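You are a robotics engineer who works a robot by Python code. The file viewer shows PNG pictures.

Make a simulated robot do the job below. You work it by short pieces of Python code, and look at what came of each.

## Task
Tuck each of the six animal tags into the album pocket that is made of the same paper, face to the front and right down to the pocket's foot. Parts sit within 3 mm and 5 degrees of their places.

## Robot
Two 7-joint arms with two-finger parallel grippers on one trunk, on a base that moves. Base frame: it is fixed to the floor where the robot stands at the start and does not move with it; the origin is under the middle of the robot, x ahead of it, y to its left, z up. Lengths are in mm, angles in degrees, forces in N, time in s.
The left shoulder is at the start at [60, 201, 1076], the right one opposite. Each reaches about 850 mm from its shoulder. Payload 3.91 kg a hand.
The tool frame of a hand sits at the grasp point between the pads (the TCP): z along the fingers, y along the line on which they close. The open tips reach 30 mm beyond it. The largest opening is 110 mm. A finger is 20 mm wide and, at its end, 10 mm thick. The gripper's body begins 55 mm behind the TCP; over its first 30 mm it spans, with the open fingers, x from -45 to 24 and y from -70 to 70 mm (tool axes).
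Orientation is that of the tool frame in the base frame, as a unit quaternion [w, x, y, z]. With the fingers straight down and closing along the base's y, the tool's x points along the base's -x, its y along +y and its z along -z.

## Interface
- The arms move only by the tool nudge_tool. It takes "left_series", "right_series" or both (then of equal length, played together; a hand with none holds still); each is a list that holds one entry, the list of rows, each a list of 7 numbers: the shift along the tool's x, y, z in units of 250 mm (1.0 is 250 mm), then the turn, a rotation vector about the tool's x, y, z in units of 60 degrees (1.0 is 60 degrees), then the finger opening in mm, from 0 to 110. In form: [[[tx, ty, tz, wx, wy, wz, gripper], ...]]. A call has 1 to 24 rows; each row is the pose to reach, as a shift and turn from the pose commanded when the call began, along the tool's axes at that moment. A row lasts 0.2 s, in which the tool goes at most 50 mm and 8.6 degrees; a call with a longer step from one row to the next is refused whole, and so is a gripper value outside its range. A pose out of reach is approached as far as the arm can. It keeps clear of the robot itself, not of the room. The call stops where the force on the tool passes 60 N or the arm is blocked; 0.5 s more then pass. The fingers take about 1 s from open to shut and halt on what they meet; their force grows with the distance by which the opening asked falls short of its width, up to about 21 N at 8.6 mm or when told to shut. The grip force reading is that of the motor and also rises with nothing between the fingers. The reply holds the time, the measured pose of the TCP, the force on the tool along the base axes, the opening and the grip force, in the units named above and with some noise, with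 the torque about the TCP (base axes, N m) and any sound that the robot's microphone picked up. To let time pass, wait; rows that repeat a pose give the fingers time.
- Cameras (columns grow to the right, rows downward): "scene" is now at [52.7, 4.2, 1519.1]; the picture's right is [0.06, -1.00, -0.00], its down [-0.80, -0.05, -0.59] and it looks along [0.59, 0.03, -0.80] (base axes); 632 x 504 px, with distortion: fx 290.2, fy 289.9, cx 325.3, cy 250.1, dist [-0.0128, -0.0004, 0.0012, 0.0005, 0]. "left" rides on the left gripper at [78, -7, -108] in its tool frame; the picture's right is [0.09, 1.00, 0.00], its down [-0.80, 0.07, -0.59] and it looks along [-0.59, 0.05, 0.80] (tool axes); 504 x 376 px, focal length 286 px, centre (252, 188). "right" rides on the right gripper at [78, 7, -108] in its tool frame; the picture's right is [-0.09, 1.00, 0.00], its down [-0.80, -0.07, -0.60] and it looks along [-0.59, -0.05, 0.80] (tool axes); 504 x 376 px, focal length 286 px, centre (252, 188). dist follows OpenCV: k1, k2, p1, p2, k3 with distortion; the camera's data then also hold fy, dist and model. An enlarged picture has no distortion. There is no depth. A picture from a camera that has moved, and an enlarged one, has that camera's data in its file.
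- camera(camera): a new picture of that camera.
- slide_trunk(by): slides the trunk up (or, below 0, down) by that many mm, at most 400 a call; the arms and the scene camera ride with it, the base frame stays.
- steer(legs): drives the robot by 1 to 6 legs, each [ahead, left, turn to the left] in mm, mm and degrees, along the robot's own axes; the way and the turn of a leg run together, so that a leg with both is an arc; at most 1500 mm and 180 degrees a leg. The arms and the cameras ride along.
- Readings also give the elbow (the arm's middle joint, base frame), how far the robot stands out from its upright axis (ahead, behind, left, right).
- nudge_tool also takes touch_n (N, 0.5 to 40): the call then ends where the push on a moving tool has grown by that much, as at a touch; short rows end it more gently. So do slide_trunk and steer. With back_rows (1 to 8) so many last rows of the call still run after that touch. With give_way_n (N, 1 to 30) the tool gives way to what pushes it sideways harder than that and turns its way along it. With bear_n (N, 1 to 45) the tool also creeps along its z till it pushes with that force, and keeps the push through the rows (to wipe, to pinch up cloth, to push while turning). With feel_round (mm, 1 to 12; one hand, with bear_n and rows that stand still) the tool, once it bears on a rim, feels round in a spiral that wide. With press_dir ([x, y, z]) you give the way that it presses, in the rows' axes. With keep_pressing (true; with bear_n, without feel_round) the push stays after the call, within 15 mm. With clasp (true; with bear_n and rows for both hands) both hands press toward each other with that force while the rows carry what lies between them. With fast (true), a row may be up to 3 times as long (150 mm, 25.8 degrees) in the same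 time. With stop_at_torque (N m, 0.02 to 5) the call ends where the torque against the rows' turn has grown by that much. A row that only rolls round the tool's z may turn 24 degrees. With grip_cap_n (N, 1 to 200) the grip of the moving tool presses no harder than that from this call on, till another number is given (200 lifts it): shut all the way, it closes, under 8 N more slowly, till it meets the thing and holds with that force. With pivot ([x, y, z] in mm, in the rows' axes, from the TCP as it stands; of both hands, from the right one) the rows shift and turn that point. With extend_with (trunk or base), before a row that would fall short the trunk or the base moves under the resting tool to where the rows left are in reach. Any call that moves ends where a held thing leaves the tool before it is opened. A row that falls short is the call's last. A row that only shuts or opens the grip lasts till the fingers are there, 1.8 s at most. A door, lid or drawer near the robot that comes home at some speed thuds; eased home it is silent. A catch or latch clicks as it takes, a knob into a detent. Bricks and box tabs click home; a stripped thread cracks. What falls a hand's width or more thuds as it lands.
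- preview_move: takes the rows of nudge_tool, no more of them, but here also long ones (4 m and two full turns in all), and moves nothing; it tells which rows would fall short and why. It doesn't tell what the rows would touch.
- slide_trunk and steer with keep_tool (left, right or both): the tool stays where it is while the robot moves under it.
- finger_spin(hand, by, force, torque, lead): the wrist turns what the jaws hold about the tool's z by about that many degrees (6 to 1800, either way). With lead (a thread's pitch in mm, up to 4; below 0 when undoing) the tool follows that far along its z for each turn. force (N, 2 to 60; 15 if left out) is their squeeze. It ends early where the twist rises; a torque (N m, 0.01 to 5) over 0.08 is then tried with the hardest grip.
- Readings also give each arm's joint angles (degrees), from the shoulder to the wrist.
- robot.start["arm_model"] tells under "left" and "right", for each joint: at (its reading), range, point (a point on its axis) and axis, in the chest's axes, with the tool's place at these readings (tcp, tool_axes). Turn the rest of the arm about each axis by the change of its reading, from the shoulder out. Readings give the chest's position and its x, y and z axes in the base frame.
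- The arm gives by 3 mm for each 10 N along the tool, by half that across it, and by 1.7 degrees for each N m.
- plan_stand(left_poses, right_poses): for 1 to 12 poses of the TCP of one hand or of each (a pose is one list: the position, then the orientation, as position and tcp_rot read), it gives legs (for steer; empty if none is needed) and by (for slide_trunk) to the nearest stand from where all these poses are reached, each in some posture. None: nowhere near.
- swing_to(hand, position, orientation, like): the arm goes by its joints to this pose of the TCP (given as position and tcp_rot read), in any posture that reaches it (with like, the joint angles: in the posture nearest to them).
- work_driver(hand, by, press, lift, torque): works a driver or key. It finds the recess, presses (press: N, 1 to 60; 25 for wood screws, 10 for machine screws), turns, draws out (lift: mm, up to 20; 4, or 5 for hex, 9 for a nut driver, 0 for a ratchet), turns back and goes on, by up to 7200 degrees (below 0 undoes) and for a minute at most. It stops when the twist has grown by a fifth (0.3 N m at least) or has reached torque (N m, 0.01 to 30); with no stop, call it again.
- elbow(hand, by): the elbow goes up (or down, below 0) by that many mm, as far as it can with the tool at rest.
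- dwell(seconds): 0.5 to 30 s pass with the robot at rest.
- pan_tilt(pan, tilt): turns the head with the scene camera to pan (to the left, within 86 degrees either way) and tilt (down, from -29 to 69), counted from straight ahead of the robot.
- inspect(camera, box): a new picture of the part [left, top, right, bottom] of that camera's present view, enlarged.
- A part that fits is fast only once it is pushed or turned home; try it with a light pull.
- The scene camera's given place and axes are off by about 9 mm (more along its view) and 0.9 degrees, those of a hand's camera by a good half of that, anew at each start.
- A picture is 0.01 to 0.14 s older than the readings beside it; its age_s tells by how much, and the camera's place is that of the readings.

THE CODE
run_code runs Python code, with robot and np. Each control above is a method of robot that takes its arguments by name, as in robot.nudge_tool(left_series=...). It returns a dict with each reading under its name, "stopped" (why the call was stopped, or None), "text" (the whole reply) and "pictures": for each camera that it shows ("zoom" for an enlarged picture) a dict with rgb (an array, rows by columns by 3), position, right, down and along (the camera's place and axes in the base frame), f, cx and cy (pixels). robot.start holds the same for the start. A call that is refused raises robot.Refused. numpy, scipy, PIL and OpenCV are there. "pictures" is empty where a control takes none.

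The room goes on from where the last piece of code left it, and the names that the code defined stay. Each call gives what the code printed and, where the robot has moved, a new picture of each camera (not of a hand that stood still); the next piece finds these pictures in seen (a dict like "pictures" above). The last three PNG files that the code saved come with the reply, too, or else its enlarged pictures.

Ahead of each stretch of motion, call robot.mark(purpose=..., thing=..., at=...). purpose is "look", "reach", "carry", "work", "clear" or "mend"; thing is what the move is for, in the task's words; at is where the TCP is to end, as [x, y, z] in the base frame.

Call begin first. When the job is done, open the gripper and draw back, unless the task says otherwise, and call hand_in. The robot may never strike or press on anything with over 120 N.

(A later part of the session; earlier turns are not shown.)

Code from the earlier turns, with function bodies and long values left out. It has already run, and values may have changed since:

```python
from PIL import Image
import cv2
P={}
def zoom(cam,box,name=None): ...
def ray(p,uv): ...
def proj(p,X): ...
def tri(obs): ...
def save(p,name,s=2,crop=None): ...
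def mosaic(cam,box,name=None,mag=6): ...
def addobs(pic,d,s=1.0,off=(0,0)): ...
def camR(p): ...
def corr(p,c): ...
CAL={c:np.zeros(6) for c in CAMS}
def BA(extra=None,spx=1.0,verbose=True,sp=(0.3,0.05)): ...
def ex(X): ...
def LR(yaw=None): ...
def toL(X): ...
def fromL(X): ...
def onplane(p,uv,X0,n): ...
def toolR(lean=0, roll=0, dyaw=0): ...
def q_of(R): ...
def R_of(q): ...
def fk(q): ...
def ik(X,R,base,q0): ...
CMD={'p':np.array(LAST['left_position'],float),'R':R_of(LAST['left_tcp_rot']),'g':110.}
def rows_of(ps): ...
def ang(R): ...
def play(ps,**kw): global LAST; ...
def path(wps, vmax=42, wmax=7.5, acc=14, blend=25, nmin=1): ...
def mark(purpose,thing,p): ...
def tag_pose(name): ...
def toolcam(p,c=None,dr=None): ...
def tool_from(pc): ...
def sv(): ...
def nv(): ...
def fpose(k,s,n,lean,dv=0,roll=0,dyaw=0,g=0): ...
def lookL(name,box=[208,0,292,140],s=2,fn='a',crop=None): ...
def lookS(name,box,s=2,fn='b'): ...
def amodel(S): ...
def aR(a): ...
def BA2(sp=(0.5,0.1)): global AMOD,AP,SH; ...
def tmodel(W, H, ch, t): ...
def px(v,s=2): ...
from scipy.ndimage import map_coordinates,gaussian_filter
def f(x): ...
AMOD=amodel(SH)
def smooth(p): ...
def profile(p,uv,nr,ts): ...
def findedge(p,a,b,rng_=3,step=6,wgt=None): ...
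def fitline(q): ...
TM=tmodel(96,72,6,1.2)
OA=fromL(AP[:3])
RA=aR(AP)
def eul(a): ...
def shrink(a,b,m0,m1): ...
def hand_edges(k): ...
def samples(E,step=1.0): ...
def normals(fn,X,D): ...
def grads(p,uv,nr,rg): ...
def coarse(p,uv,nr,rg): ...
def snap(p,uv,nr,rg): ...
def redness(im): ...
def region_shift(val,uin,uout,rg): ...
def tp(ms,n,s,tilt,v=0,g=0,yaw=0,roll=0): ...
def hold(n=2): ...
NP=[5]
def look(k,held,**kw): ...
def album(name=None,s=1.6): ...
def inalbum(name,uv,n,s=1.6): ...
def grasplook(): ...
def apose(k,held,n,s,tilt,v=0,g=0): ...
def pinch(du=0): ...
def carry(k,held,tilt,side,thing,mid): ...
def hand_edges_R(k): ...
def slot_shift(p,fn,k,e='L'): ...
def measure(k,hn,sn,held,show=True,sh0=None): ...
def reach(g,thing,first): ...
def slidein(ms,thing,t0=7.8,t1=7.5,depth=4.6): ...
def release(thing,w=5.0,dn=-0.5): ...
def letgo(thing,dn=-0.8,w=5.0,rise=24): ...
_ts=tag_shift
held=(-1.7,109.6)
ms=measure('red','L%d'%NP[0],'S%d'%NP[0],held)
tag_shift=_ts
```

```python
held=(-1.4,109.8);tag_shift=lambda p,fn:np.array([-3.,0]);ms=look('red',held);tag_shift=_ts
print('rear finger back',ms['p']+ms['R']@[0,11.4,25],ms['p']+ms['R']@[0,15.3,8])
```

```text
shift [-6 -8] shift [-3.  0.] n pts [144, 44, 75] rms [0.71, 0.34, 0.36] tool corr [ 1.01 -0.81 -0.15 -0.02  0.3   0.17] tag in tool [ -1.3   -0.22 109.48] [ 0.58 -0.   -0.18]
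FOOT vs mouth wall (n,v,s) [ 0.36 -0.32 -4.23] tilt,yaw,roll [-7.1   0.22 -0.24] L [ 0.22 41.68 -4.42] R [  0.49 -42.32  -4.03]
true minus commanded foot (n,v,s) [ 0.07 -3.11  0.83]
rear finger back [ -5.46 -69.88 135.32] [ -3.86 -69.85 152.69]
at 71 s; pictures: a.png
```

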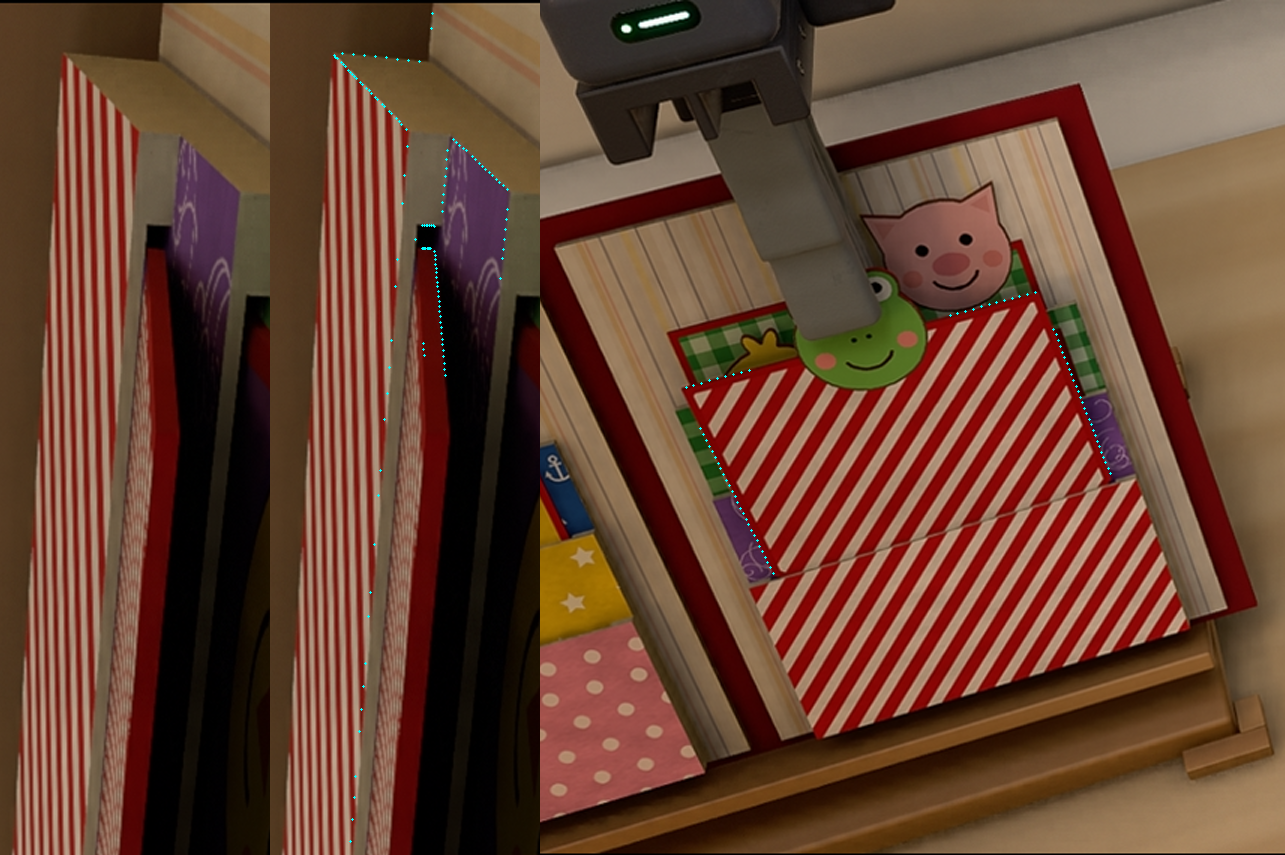

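```python
r=letgo('frog tag')
```

```text
t 73.3 cmd [ 583.04  -79.18 1073.96] [ 0.36 17.33  0.41] meas [ 583.5   -79.75 1075.2 ] [-0.01 17.39 -0.03] F [ 0.21  0.07 -0.3 ] w 4.4 0.0 q [14.1, 35.2, 1.8, 71.7, -16.6, 86.4, -72.8]
{"left joints allow a turn about the tool's z of": [110.0, -290.0]}
at 73 s; pictures: scene, left
```

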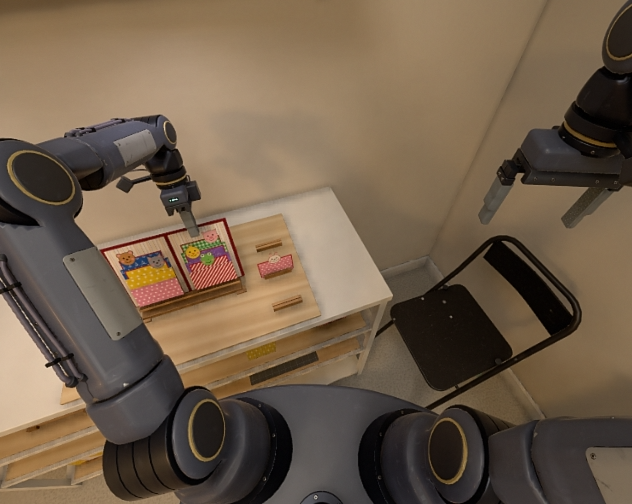

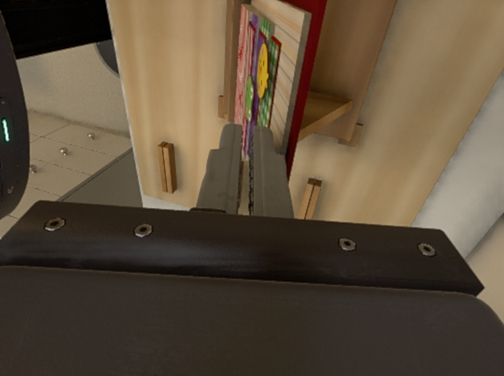

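```python
m=album('Sa5',1.3)
```

```text
at 73 s; pictures: b.png
```

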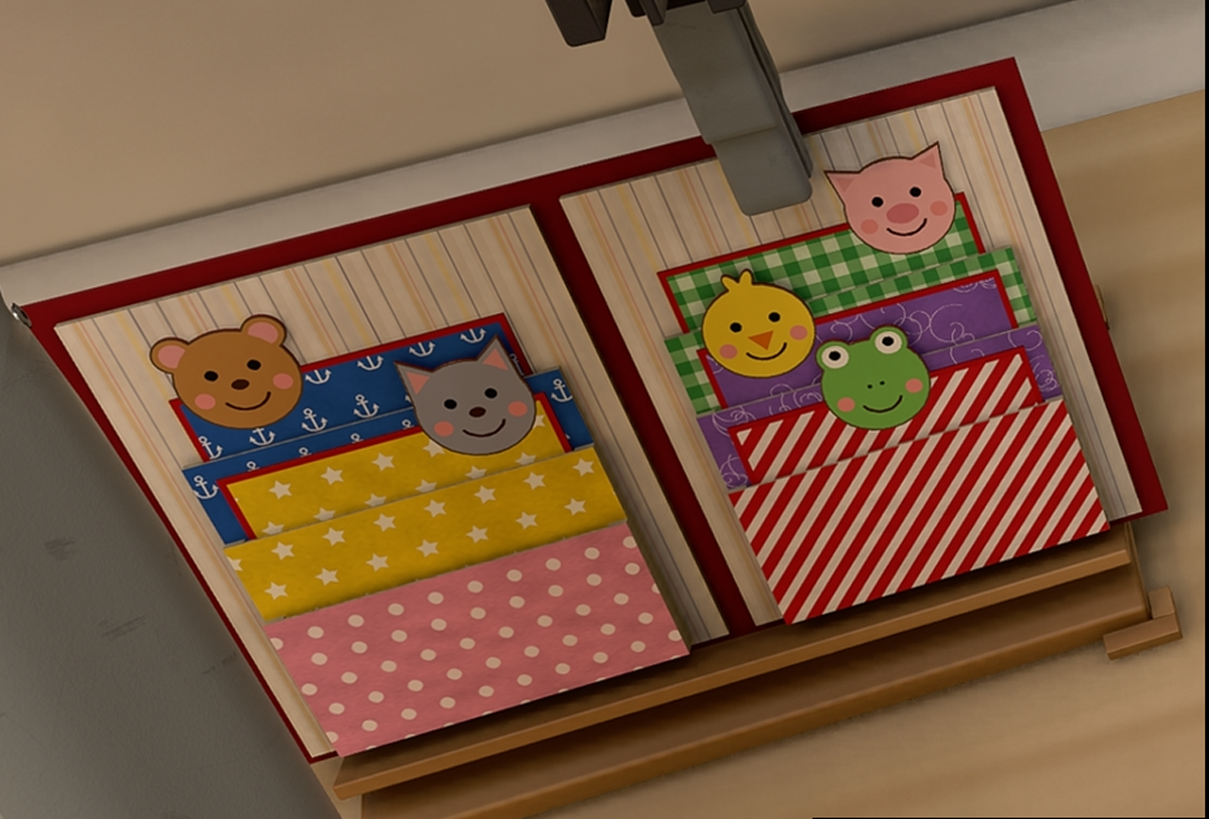

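```python
print(inalbum('Sa5',(727,429),-7.2,1.3),inalbum('Sa5',(1023,344),-6,1.3))
r=reach([515.5,-243.5,979],'rabbit tag (pink dot paper)',[(CMD['p']+RA@[-20,-10,10],CMD['R'],5)])
```

```text
[ -7.2  -23.69  76.55] [  -6.   -119.58   76.96]
[ 571.  -81. 1050.] [ 563.  -89. 1059.] [ 554. -110. 1059.] [ 544. -144. 1052.] [ 534. -179. 1046.] [ 524. -213. 1039.] [ 518. -236. 1021.] [ 516. -243.  993.] [ 515. -243.  969.] [ 515. -243.  954.] [ 515. -243.  949.] every row is in reach
t 76.0 cmd [ 515.5 -243.5  979. ] [0.2  0.   0.15] meas [ 514.93 -244.49  980.4 ] [0.13 0.15 0.17] F [ 0.   0.  -0.6] w 21.7 0.0 q [-5.6, 39.7, 1.6, 96.3, -27.8, 50.0, -40.0]
{"left joints allow a turn about the tool's z of": [150.0, -280.0]}
at 76 s; pictures: scene, left
```

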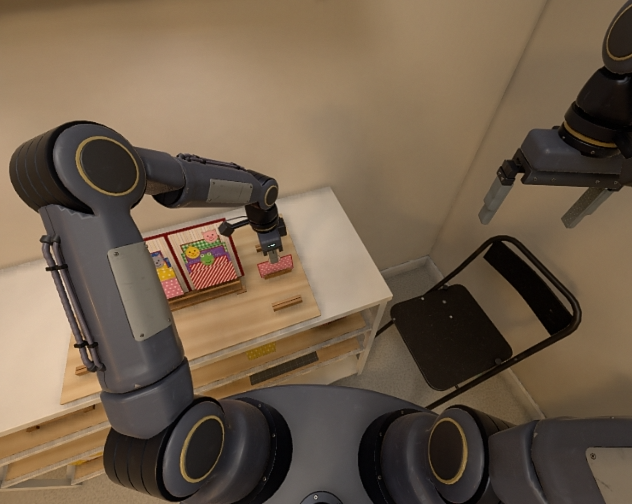

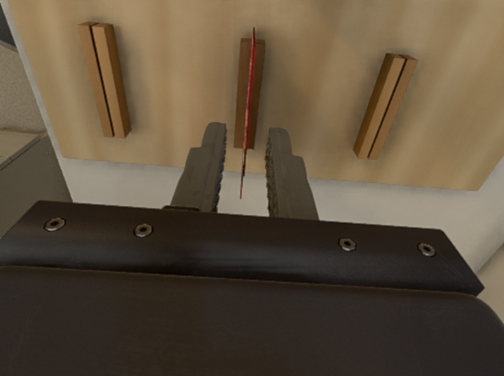

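```python
grasplook()
```

```text
top edge middle (x,y) in tool [(55, -1.4), (52, -0.9), (49, -0.5), (45, -0.4), (41, -0.4), (38, -0.4), (34, -0.4), (30, -0.4), (25, -0.4), (21, -0.4), (16, -0.3), (12, -0.2), (7, -0.0), (2, 0.2), (-4, 0.3), (-27, -0.7), (-34, -0.7)]
at 76 s; pictures: a.png
```

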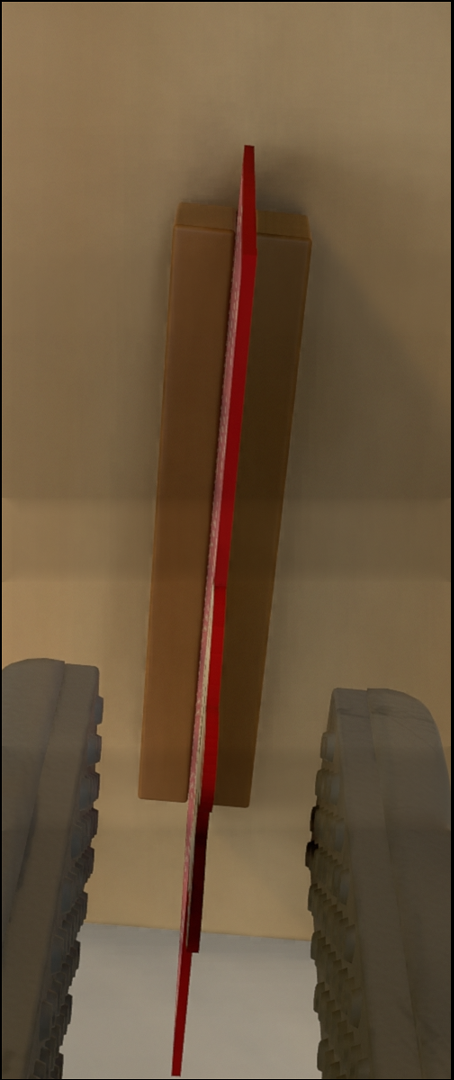

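```python
r=pinch(-0.5)
held=(-1.0,110.3)
r=carry('pink',held,7.7,-1,'rabbit tag to the pink dot pocket',[(fromL([523,-230,1084]),toolR(8),0)])
```

```text
t 77.7 cmd [ 515.  -243.5  979. ] [0.2  0.   0.15] meas [ 513.42 -244.45  980.7 ] [0.29 0.15 0.17] F [-0.05  0.31  0.9 ] w 0.1 21.0 q [-5.7, 39.7, 1.5, 96.5, -27.9, 50.0, -39.8]
{'left_mean force': [0.72, 0.51, 0.23], 'right_mean force': [0.08, 0.03, -0.13], "left joints allow a turn about the tool's z of": [150.0, -280.0]}
[   1. -233.  -28.] 875; [  -6. -233.  -13.] 890; [ -17. -231.    9.] 916; [ -35. -224.   39.] 950; [ -46. -202.   59.] 973; [ -44. -162.   61.] 974; [ -41. -122.   63.] 974; [-37. -81.  64.] 974; [-34. -40.  65.] 974; [-31.   0.  67.] 974; [-28.  34.  68.] 973; [-21.  57.  66.] 969; [-14.  69.  64.] 964; [-12.  73.  63.] 963; every row is in reach
t 80.8 cmd [ 574.44   62.67 1067.99] [ 0.25 17.    0.15] meas [ 574.42   62.5  1069.1 ] [ 0.34 17.03  0.16] F [1.22 0.01 0.4 ] w 0.1 21.7 q [27.8, 30.4, -2.0, 72.4, -17.7, 85.0, -90.1]
{"left joints allow a turn about the tool's z of": [90.0, -310.0]}
at 81 s; pictures: scene, left
```

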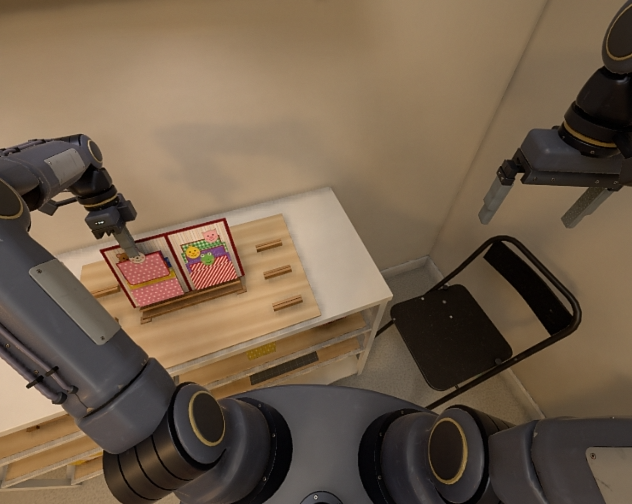

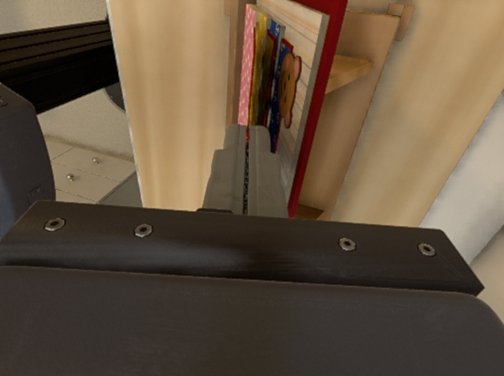

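```python
ms=look('pink',held)
```

```text
shift [-5 -3] shift [1 1] n pts [122, 43, 121] rms [0.36, 0.49, 0.38] tool corr [ 0.31 -0.15  0.52 -0.11  0.35 -0.3 ] tag in tool [ -0.84   0.84 109.35] [-0.19 -0.   -0.04]
FOOT vs mouth wall (n,v,s) [-4.19 -0.05 11.78] tilt,yaw,roll [-8.08 -0.16 -0.32] L [-4.04 41.95 11.56] R [ -4.34 -42.05  11.99]
true minus commanded foot (n,v,s) [ 0.81 -2.7   1.6 ]
at 81 s; pictures: a.png
```

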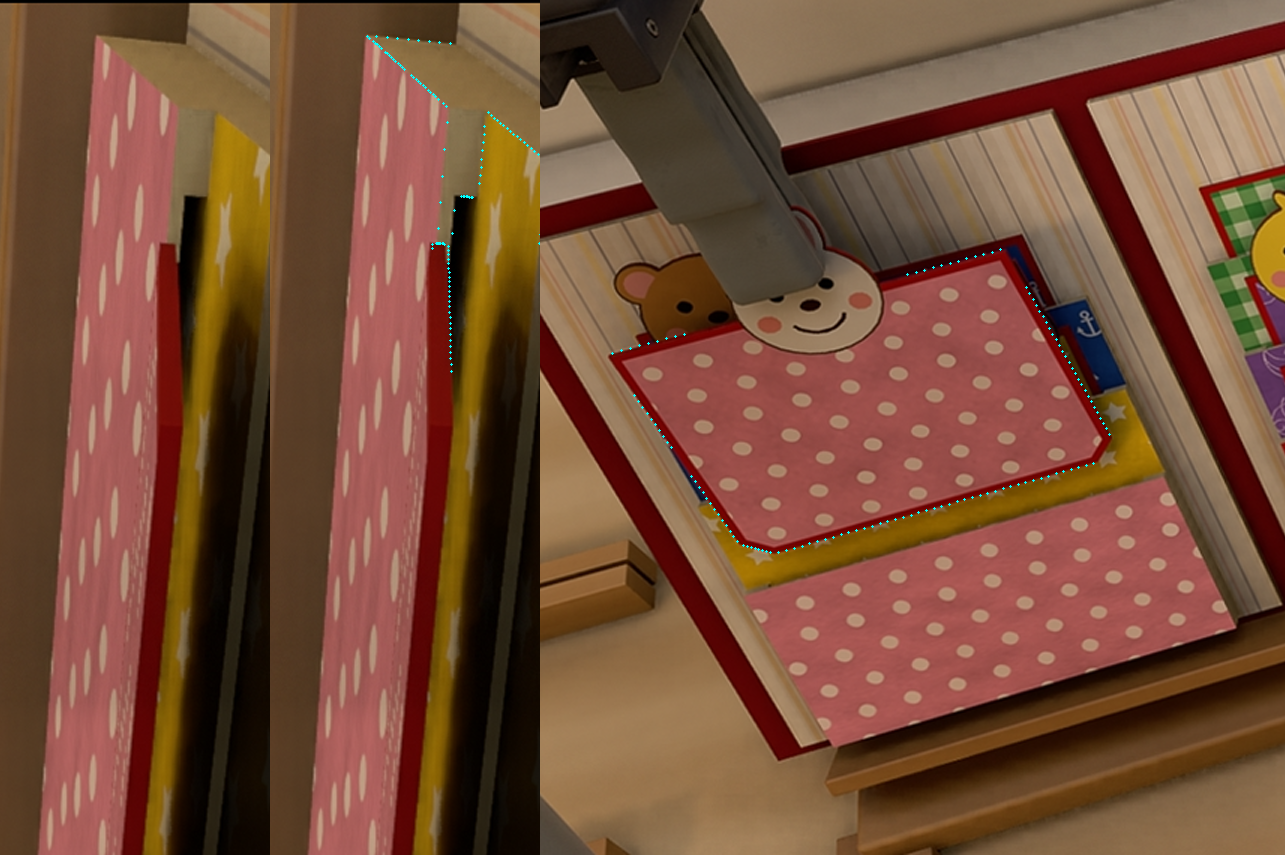

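```python
ms['RF']=eul([-8.05,0.0,-0.25])
r=slidein(ms,'rabbit tag into the pink dot pocket',t0=8.1,t1=7.8,depth=4.8)
```

```text
t 83.7 cmd [ 572.15   62.25 1050.82] [ 0.25 17.25  0.4 ] meas [ 572.29   61.82 1051.  ] [ 0.34 17.03  0.16] F [-0.54 -0.22  0.5 ] w 0.1 20.8 q [28.3, 31.1, -2.2, 74.5, -17.8, 82.1, -89.8]
{'left_mean force': [-0.4, 0.38, 0.19], 'right_mean force': [0.03, -0.27, -0.46], "left joints allow a turn about the tool's z of": [90.0, -310.0]}
at 84 s; pictures: scene, left
```

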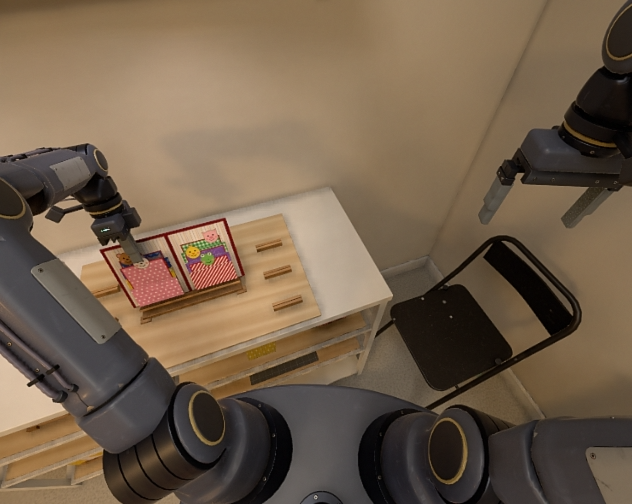

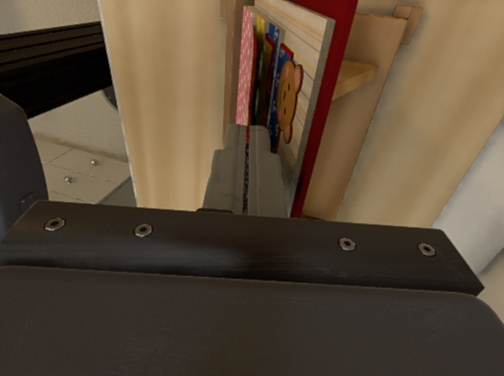

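```python
held=(-0.9,109.4);tag_shift=lambda p,fn:np.array([-3.,0]);ms=look('pink',held);tag_shift=_ts
print('rear finger back',ms['p']+ms['R']@[0,11.4,25],ms['p']+ms['R']@[0,15.3,8])
```

```text
shift [-10  -6] shift [-3.  0.] n pts [160, 30, 73] rms [0.32, 0.53, 0.4] tool corr [ 1.04 -0.61 -0.38 -0.06  0.25 -0.05] tag in tool [ -1.02   0.57 110.37] [ 0.06 -0.02 -0.11]
FOOT vs mouth wall (n,v,s) [ 0.18 -0.43 -6.26] tilt,yaw,roll [-7.83  0.12 -0.29] L [ 0.12 41.57 -6.48] R [  0.24 -42.43  -6.04]
true minus commanded foot (n,v,s) [ 0.51 -2.96  1.19]
rear finger back [ -6.85  71.89 134.07] [ -5.32  71.95 151.44]
at 84 s; pictures: a.png
```

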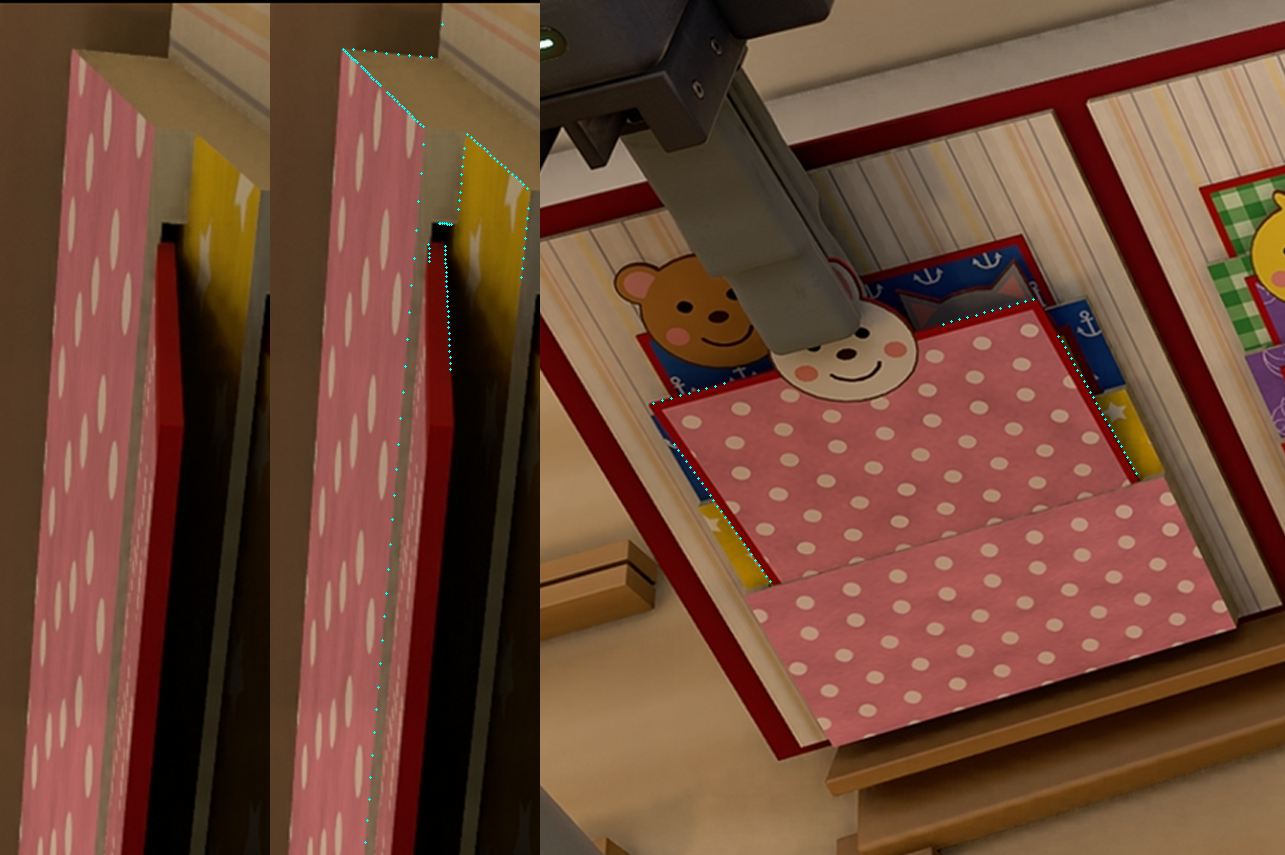

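```python
r=letgo('rabbit tag',dn=-0.3,rise=32)
```

```text
t 86.0 cmd [ 584.65   62.23 1080.31] [ 0.25 17.25  0.4 ] meas [ 584.28   62.16 1078.  ] [ 0.18 17.62  0.1 ] F [ 0.43  0.14 -0.5 ] w 4.5 0.0 q [27.3, 31.6, -2.0, 68.3, -17.7, 88.5, -90.5]
{"left joints allow a turn about the tool's z of": [90.0, -310.0]}
at 86 s; pictures: scene, left
```

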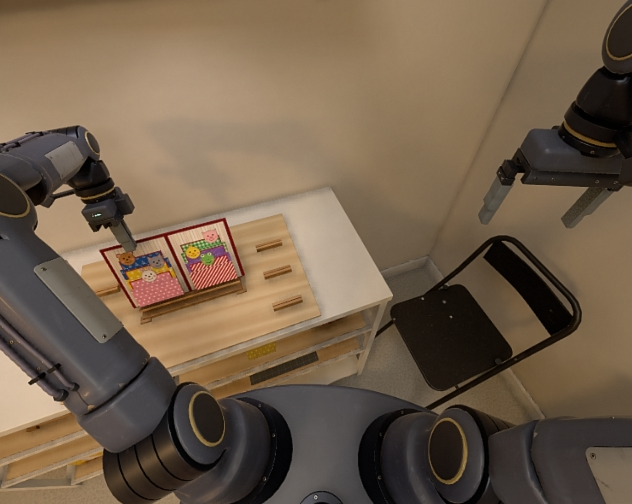

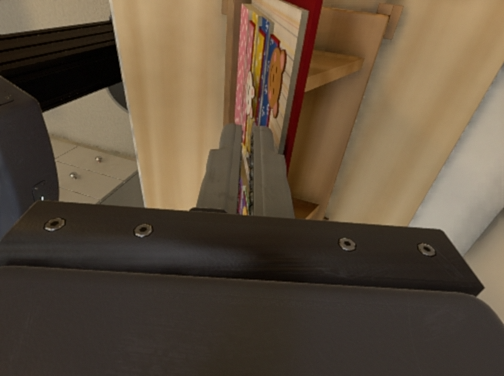

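```python
m=album('Sa6',1.6)
pc=corr(P['Sa6'],CAL['scene'])
HV={'blue':28,'yel':-28,'pink':0,'grn':-28,'pur':28,'red':0}
def backp(uv,n): return np.array([RA.T@(onplane(pc,u,OA+RA[:,0]*n,RA[:,0])-OA) for u in uv])
for k,hv in HV.items():
    ref=(AMOD[k+'TLb']+AMOD[k+'TRb'])/2;n=ref[0]-0.6
    def band(c,d,along):
        ts=np.arange(-4.5,4.51,.1);X=np.array([[np.array(c)+t*np.array(d)+a*np.array(along) for t in ts] for a in np.linspace(-1.5,1.5,7)])
        uv=proj(pc,OA+X@RA.T);im=np.stack([map_coordinates(smooth(P['Sa6'])[...,j],[uv[...,1],uv[...,0]],order=1) for j in range(3)],-1)
        rr=redness(im).mean(0);i=np.where(rr>0.85*rr.max())[0];return ts[i.max()]
    vs=[v for v in(-44,-30,-10,10,30,44) if abs(v-hv)>24]
    print(k,'top edge above lip',[(v,round(22+band([n,ref[1]+v,ref[2]+22],[0,0,1],[0,1,0]),1)) for v in vs])
vv,ss=np.meshgrid(np.arange(150,-150,-.2),np.arange(175,-10,-.2))
uv=proj(pc,OA+np.stack([-4.5+0*vv,vv,ss],-1)@RA.T).astype(np.float32)
Image.fromarray(cv2.remap(P['Sa6']['rgb'],uv[...,0],uv[...,1],cv2.INTER_CUBIC)).save('c.png')
```

```text
blue top edge above lip [(-44, np.float64(21.5)), (-30, np.float64(21.5)), (-10, np.float64(21.4))]
yel top edge above lip [(10, np.float64(21.4)), (30, np.float64(21.3)), (44, np.float64(21.3))]
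pink top edge above lip [(-44, np.float64(21.8)), (-30, np.float64(21.7)), (30, np.float64(21.6)), (44, np.float64(21.5))]
grn top edge above lip [(10, np.float64(21.6)), (30, np.float64(21.6)), (44, np.float64(21.6))]
pur top edge above lip [(-44, np.float64(21.9)), (-30, np.float64(21.9)), (-10, np.float64(21.8))]
red top edge above lip [(-44, np.float64(22.0)), (-30, np.float64(22.0)), (30, np.float64(21.8)), (44, np.float64(21.8))]
at 86 s; pictures: b.png, c.png
```

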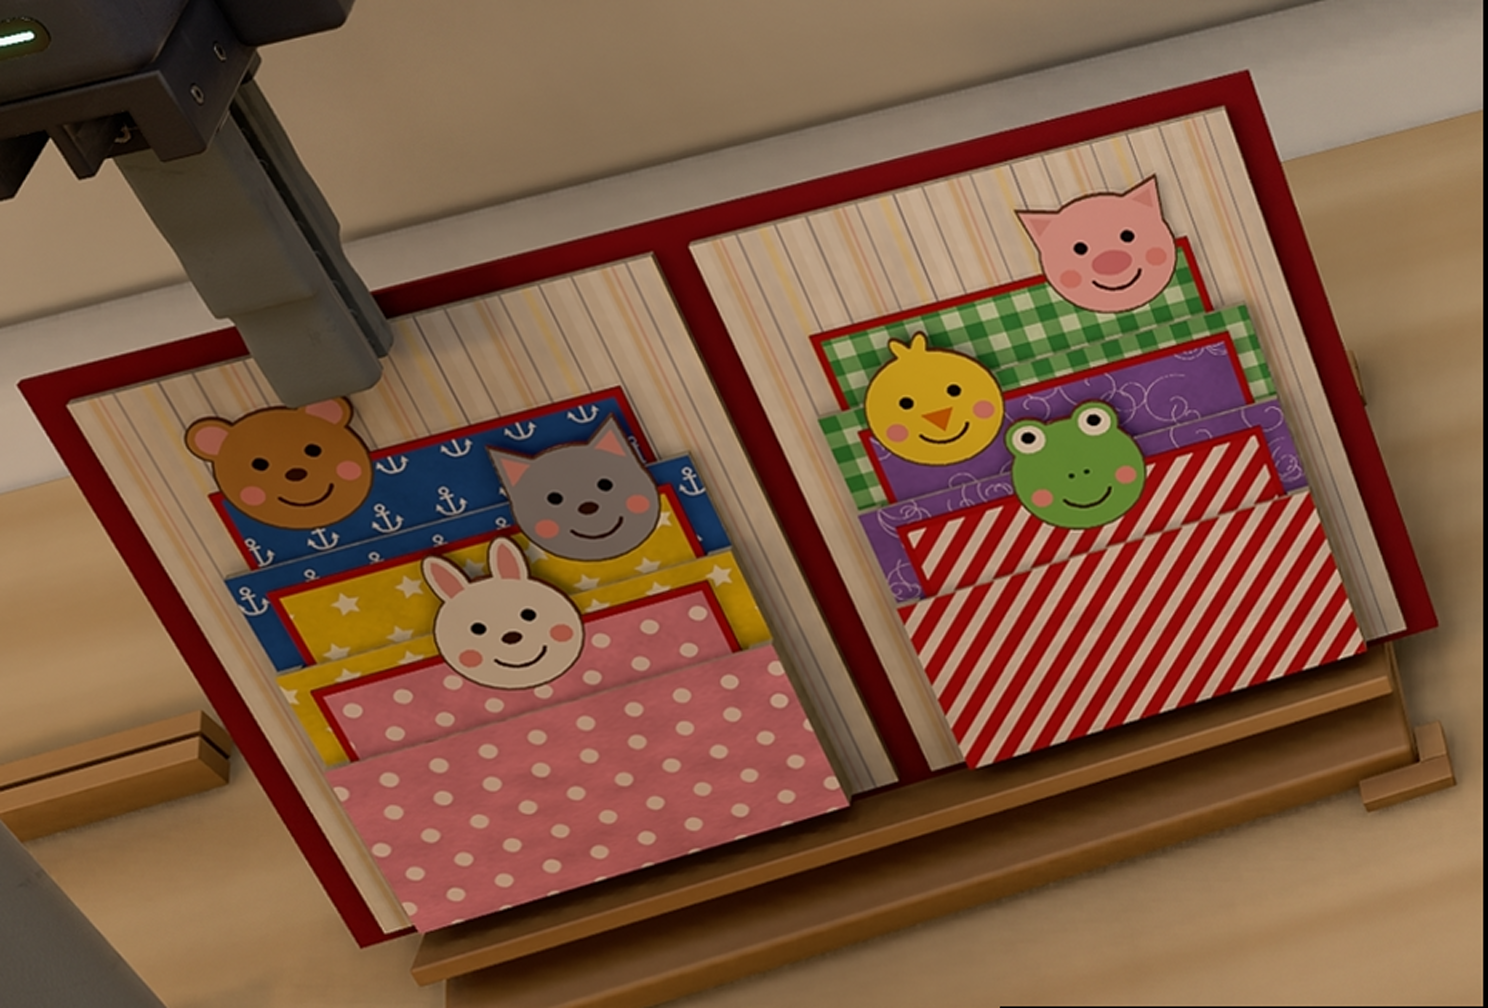

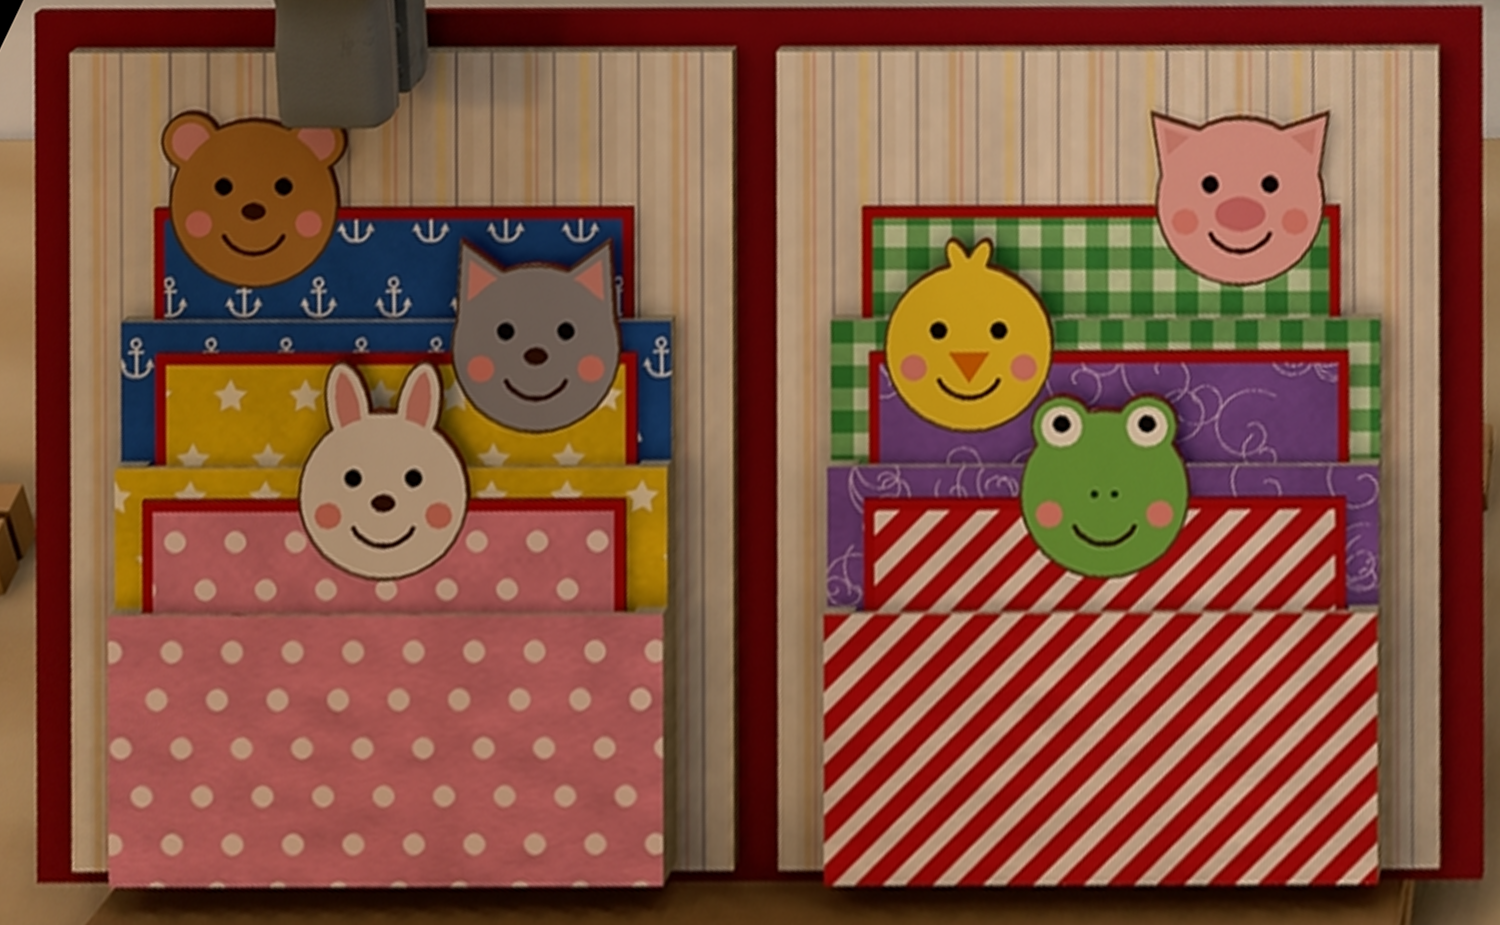

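```python
end=fromL([440,40,1200]);mark('clear','album',end)
r=play(path([(CMD['p']+RA@[-50,0,10],CMD['R'],5),(end,toolR(),110)],blend=30,acc=10))
```

```text
t 88.2 cmd [ 440.   40. 1200.] [-0.  0. -0.] meas [ 439.09   41.39 1200.1 ] [-0.03  0.19 -0.31] F [0.21 0.07 0.1 ] w 110.2 0.1 q [21.9, -8.3, 1.4, 100.7, -18.5, 80.8, -85.1]
{"left joints allow a turn about the tool's z of": [90.0, -260.0]}
at 88 s; pictures: scene, left
```

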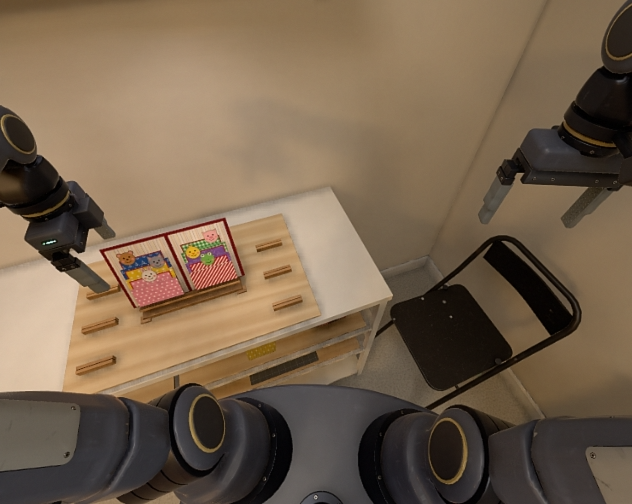

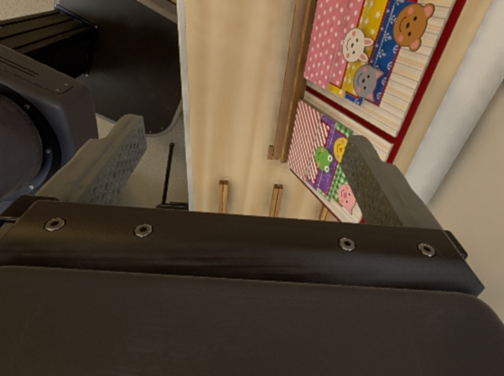

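```python
m=mosaic('scene',[70,205,325,350]);save(m,'b',0.9)
```

```text
at 88 s; pictures: b.png
```

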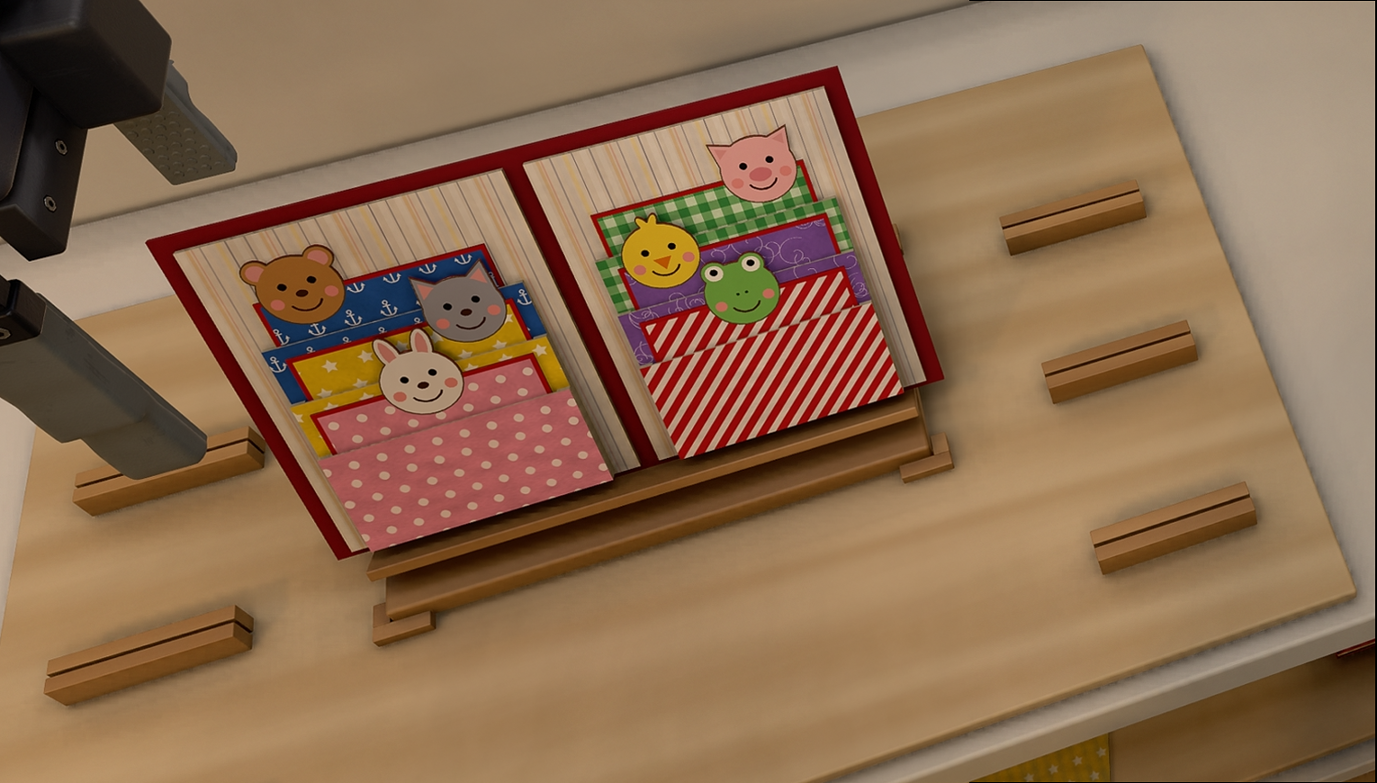

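Request:
hand_in()

```text
Handed in.
```

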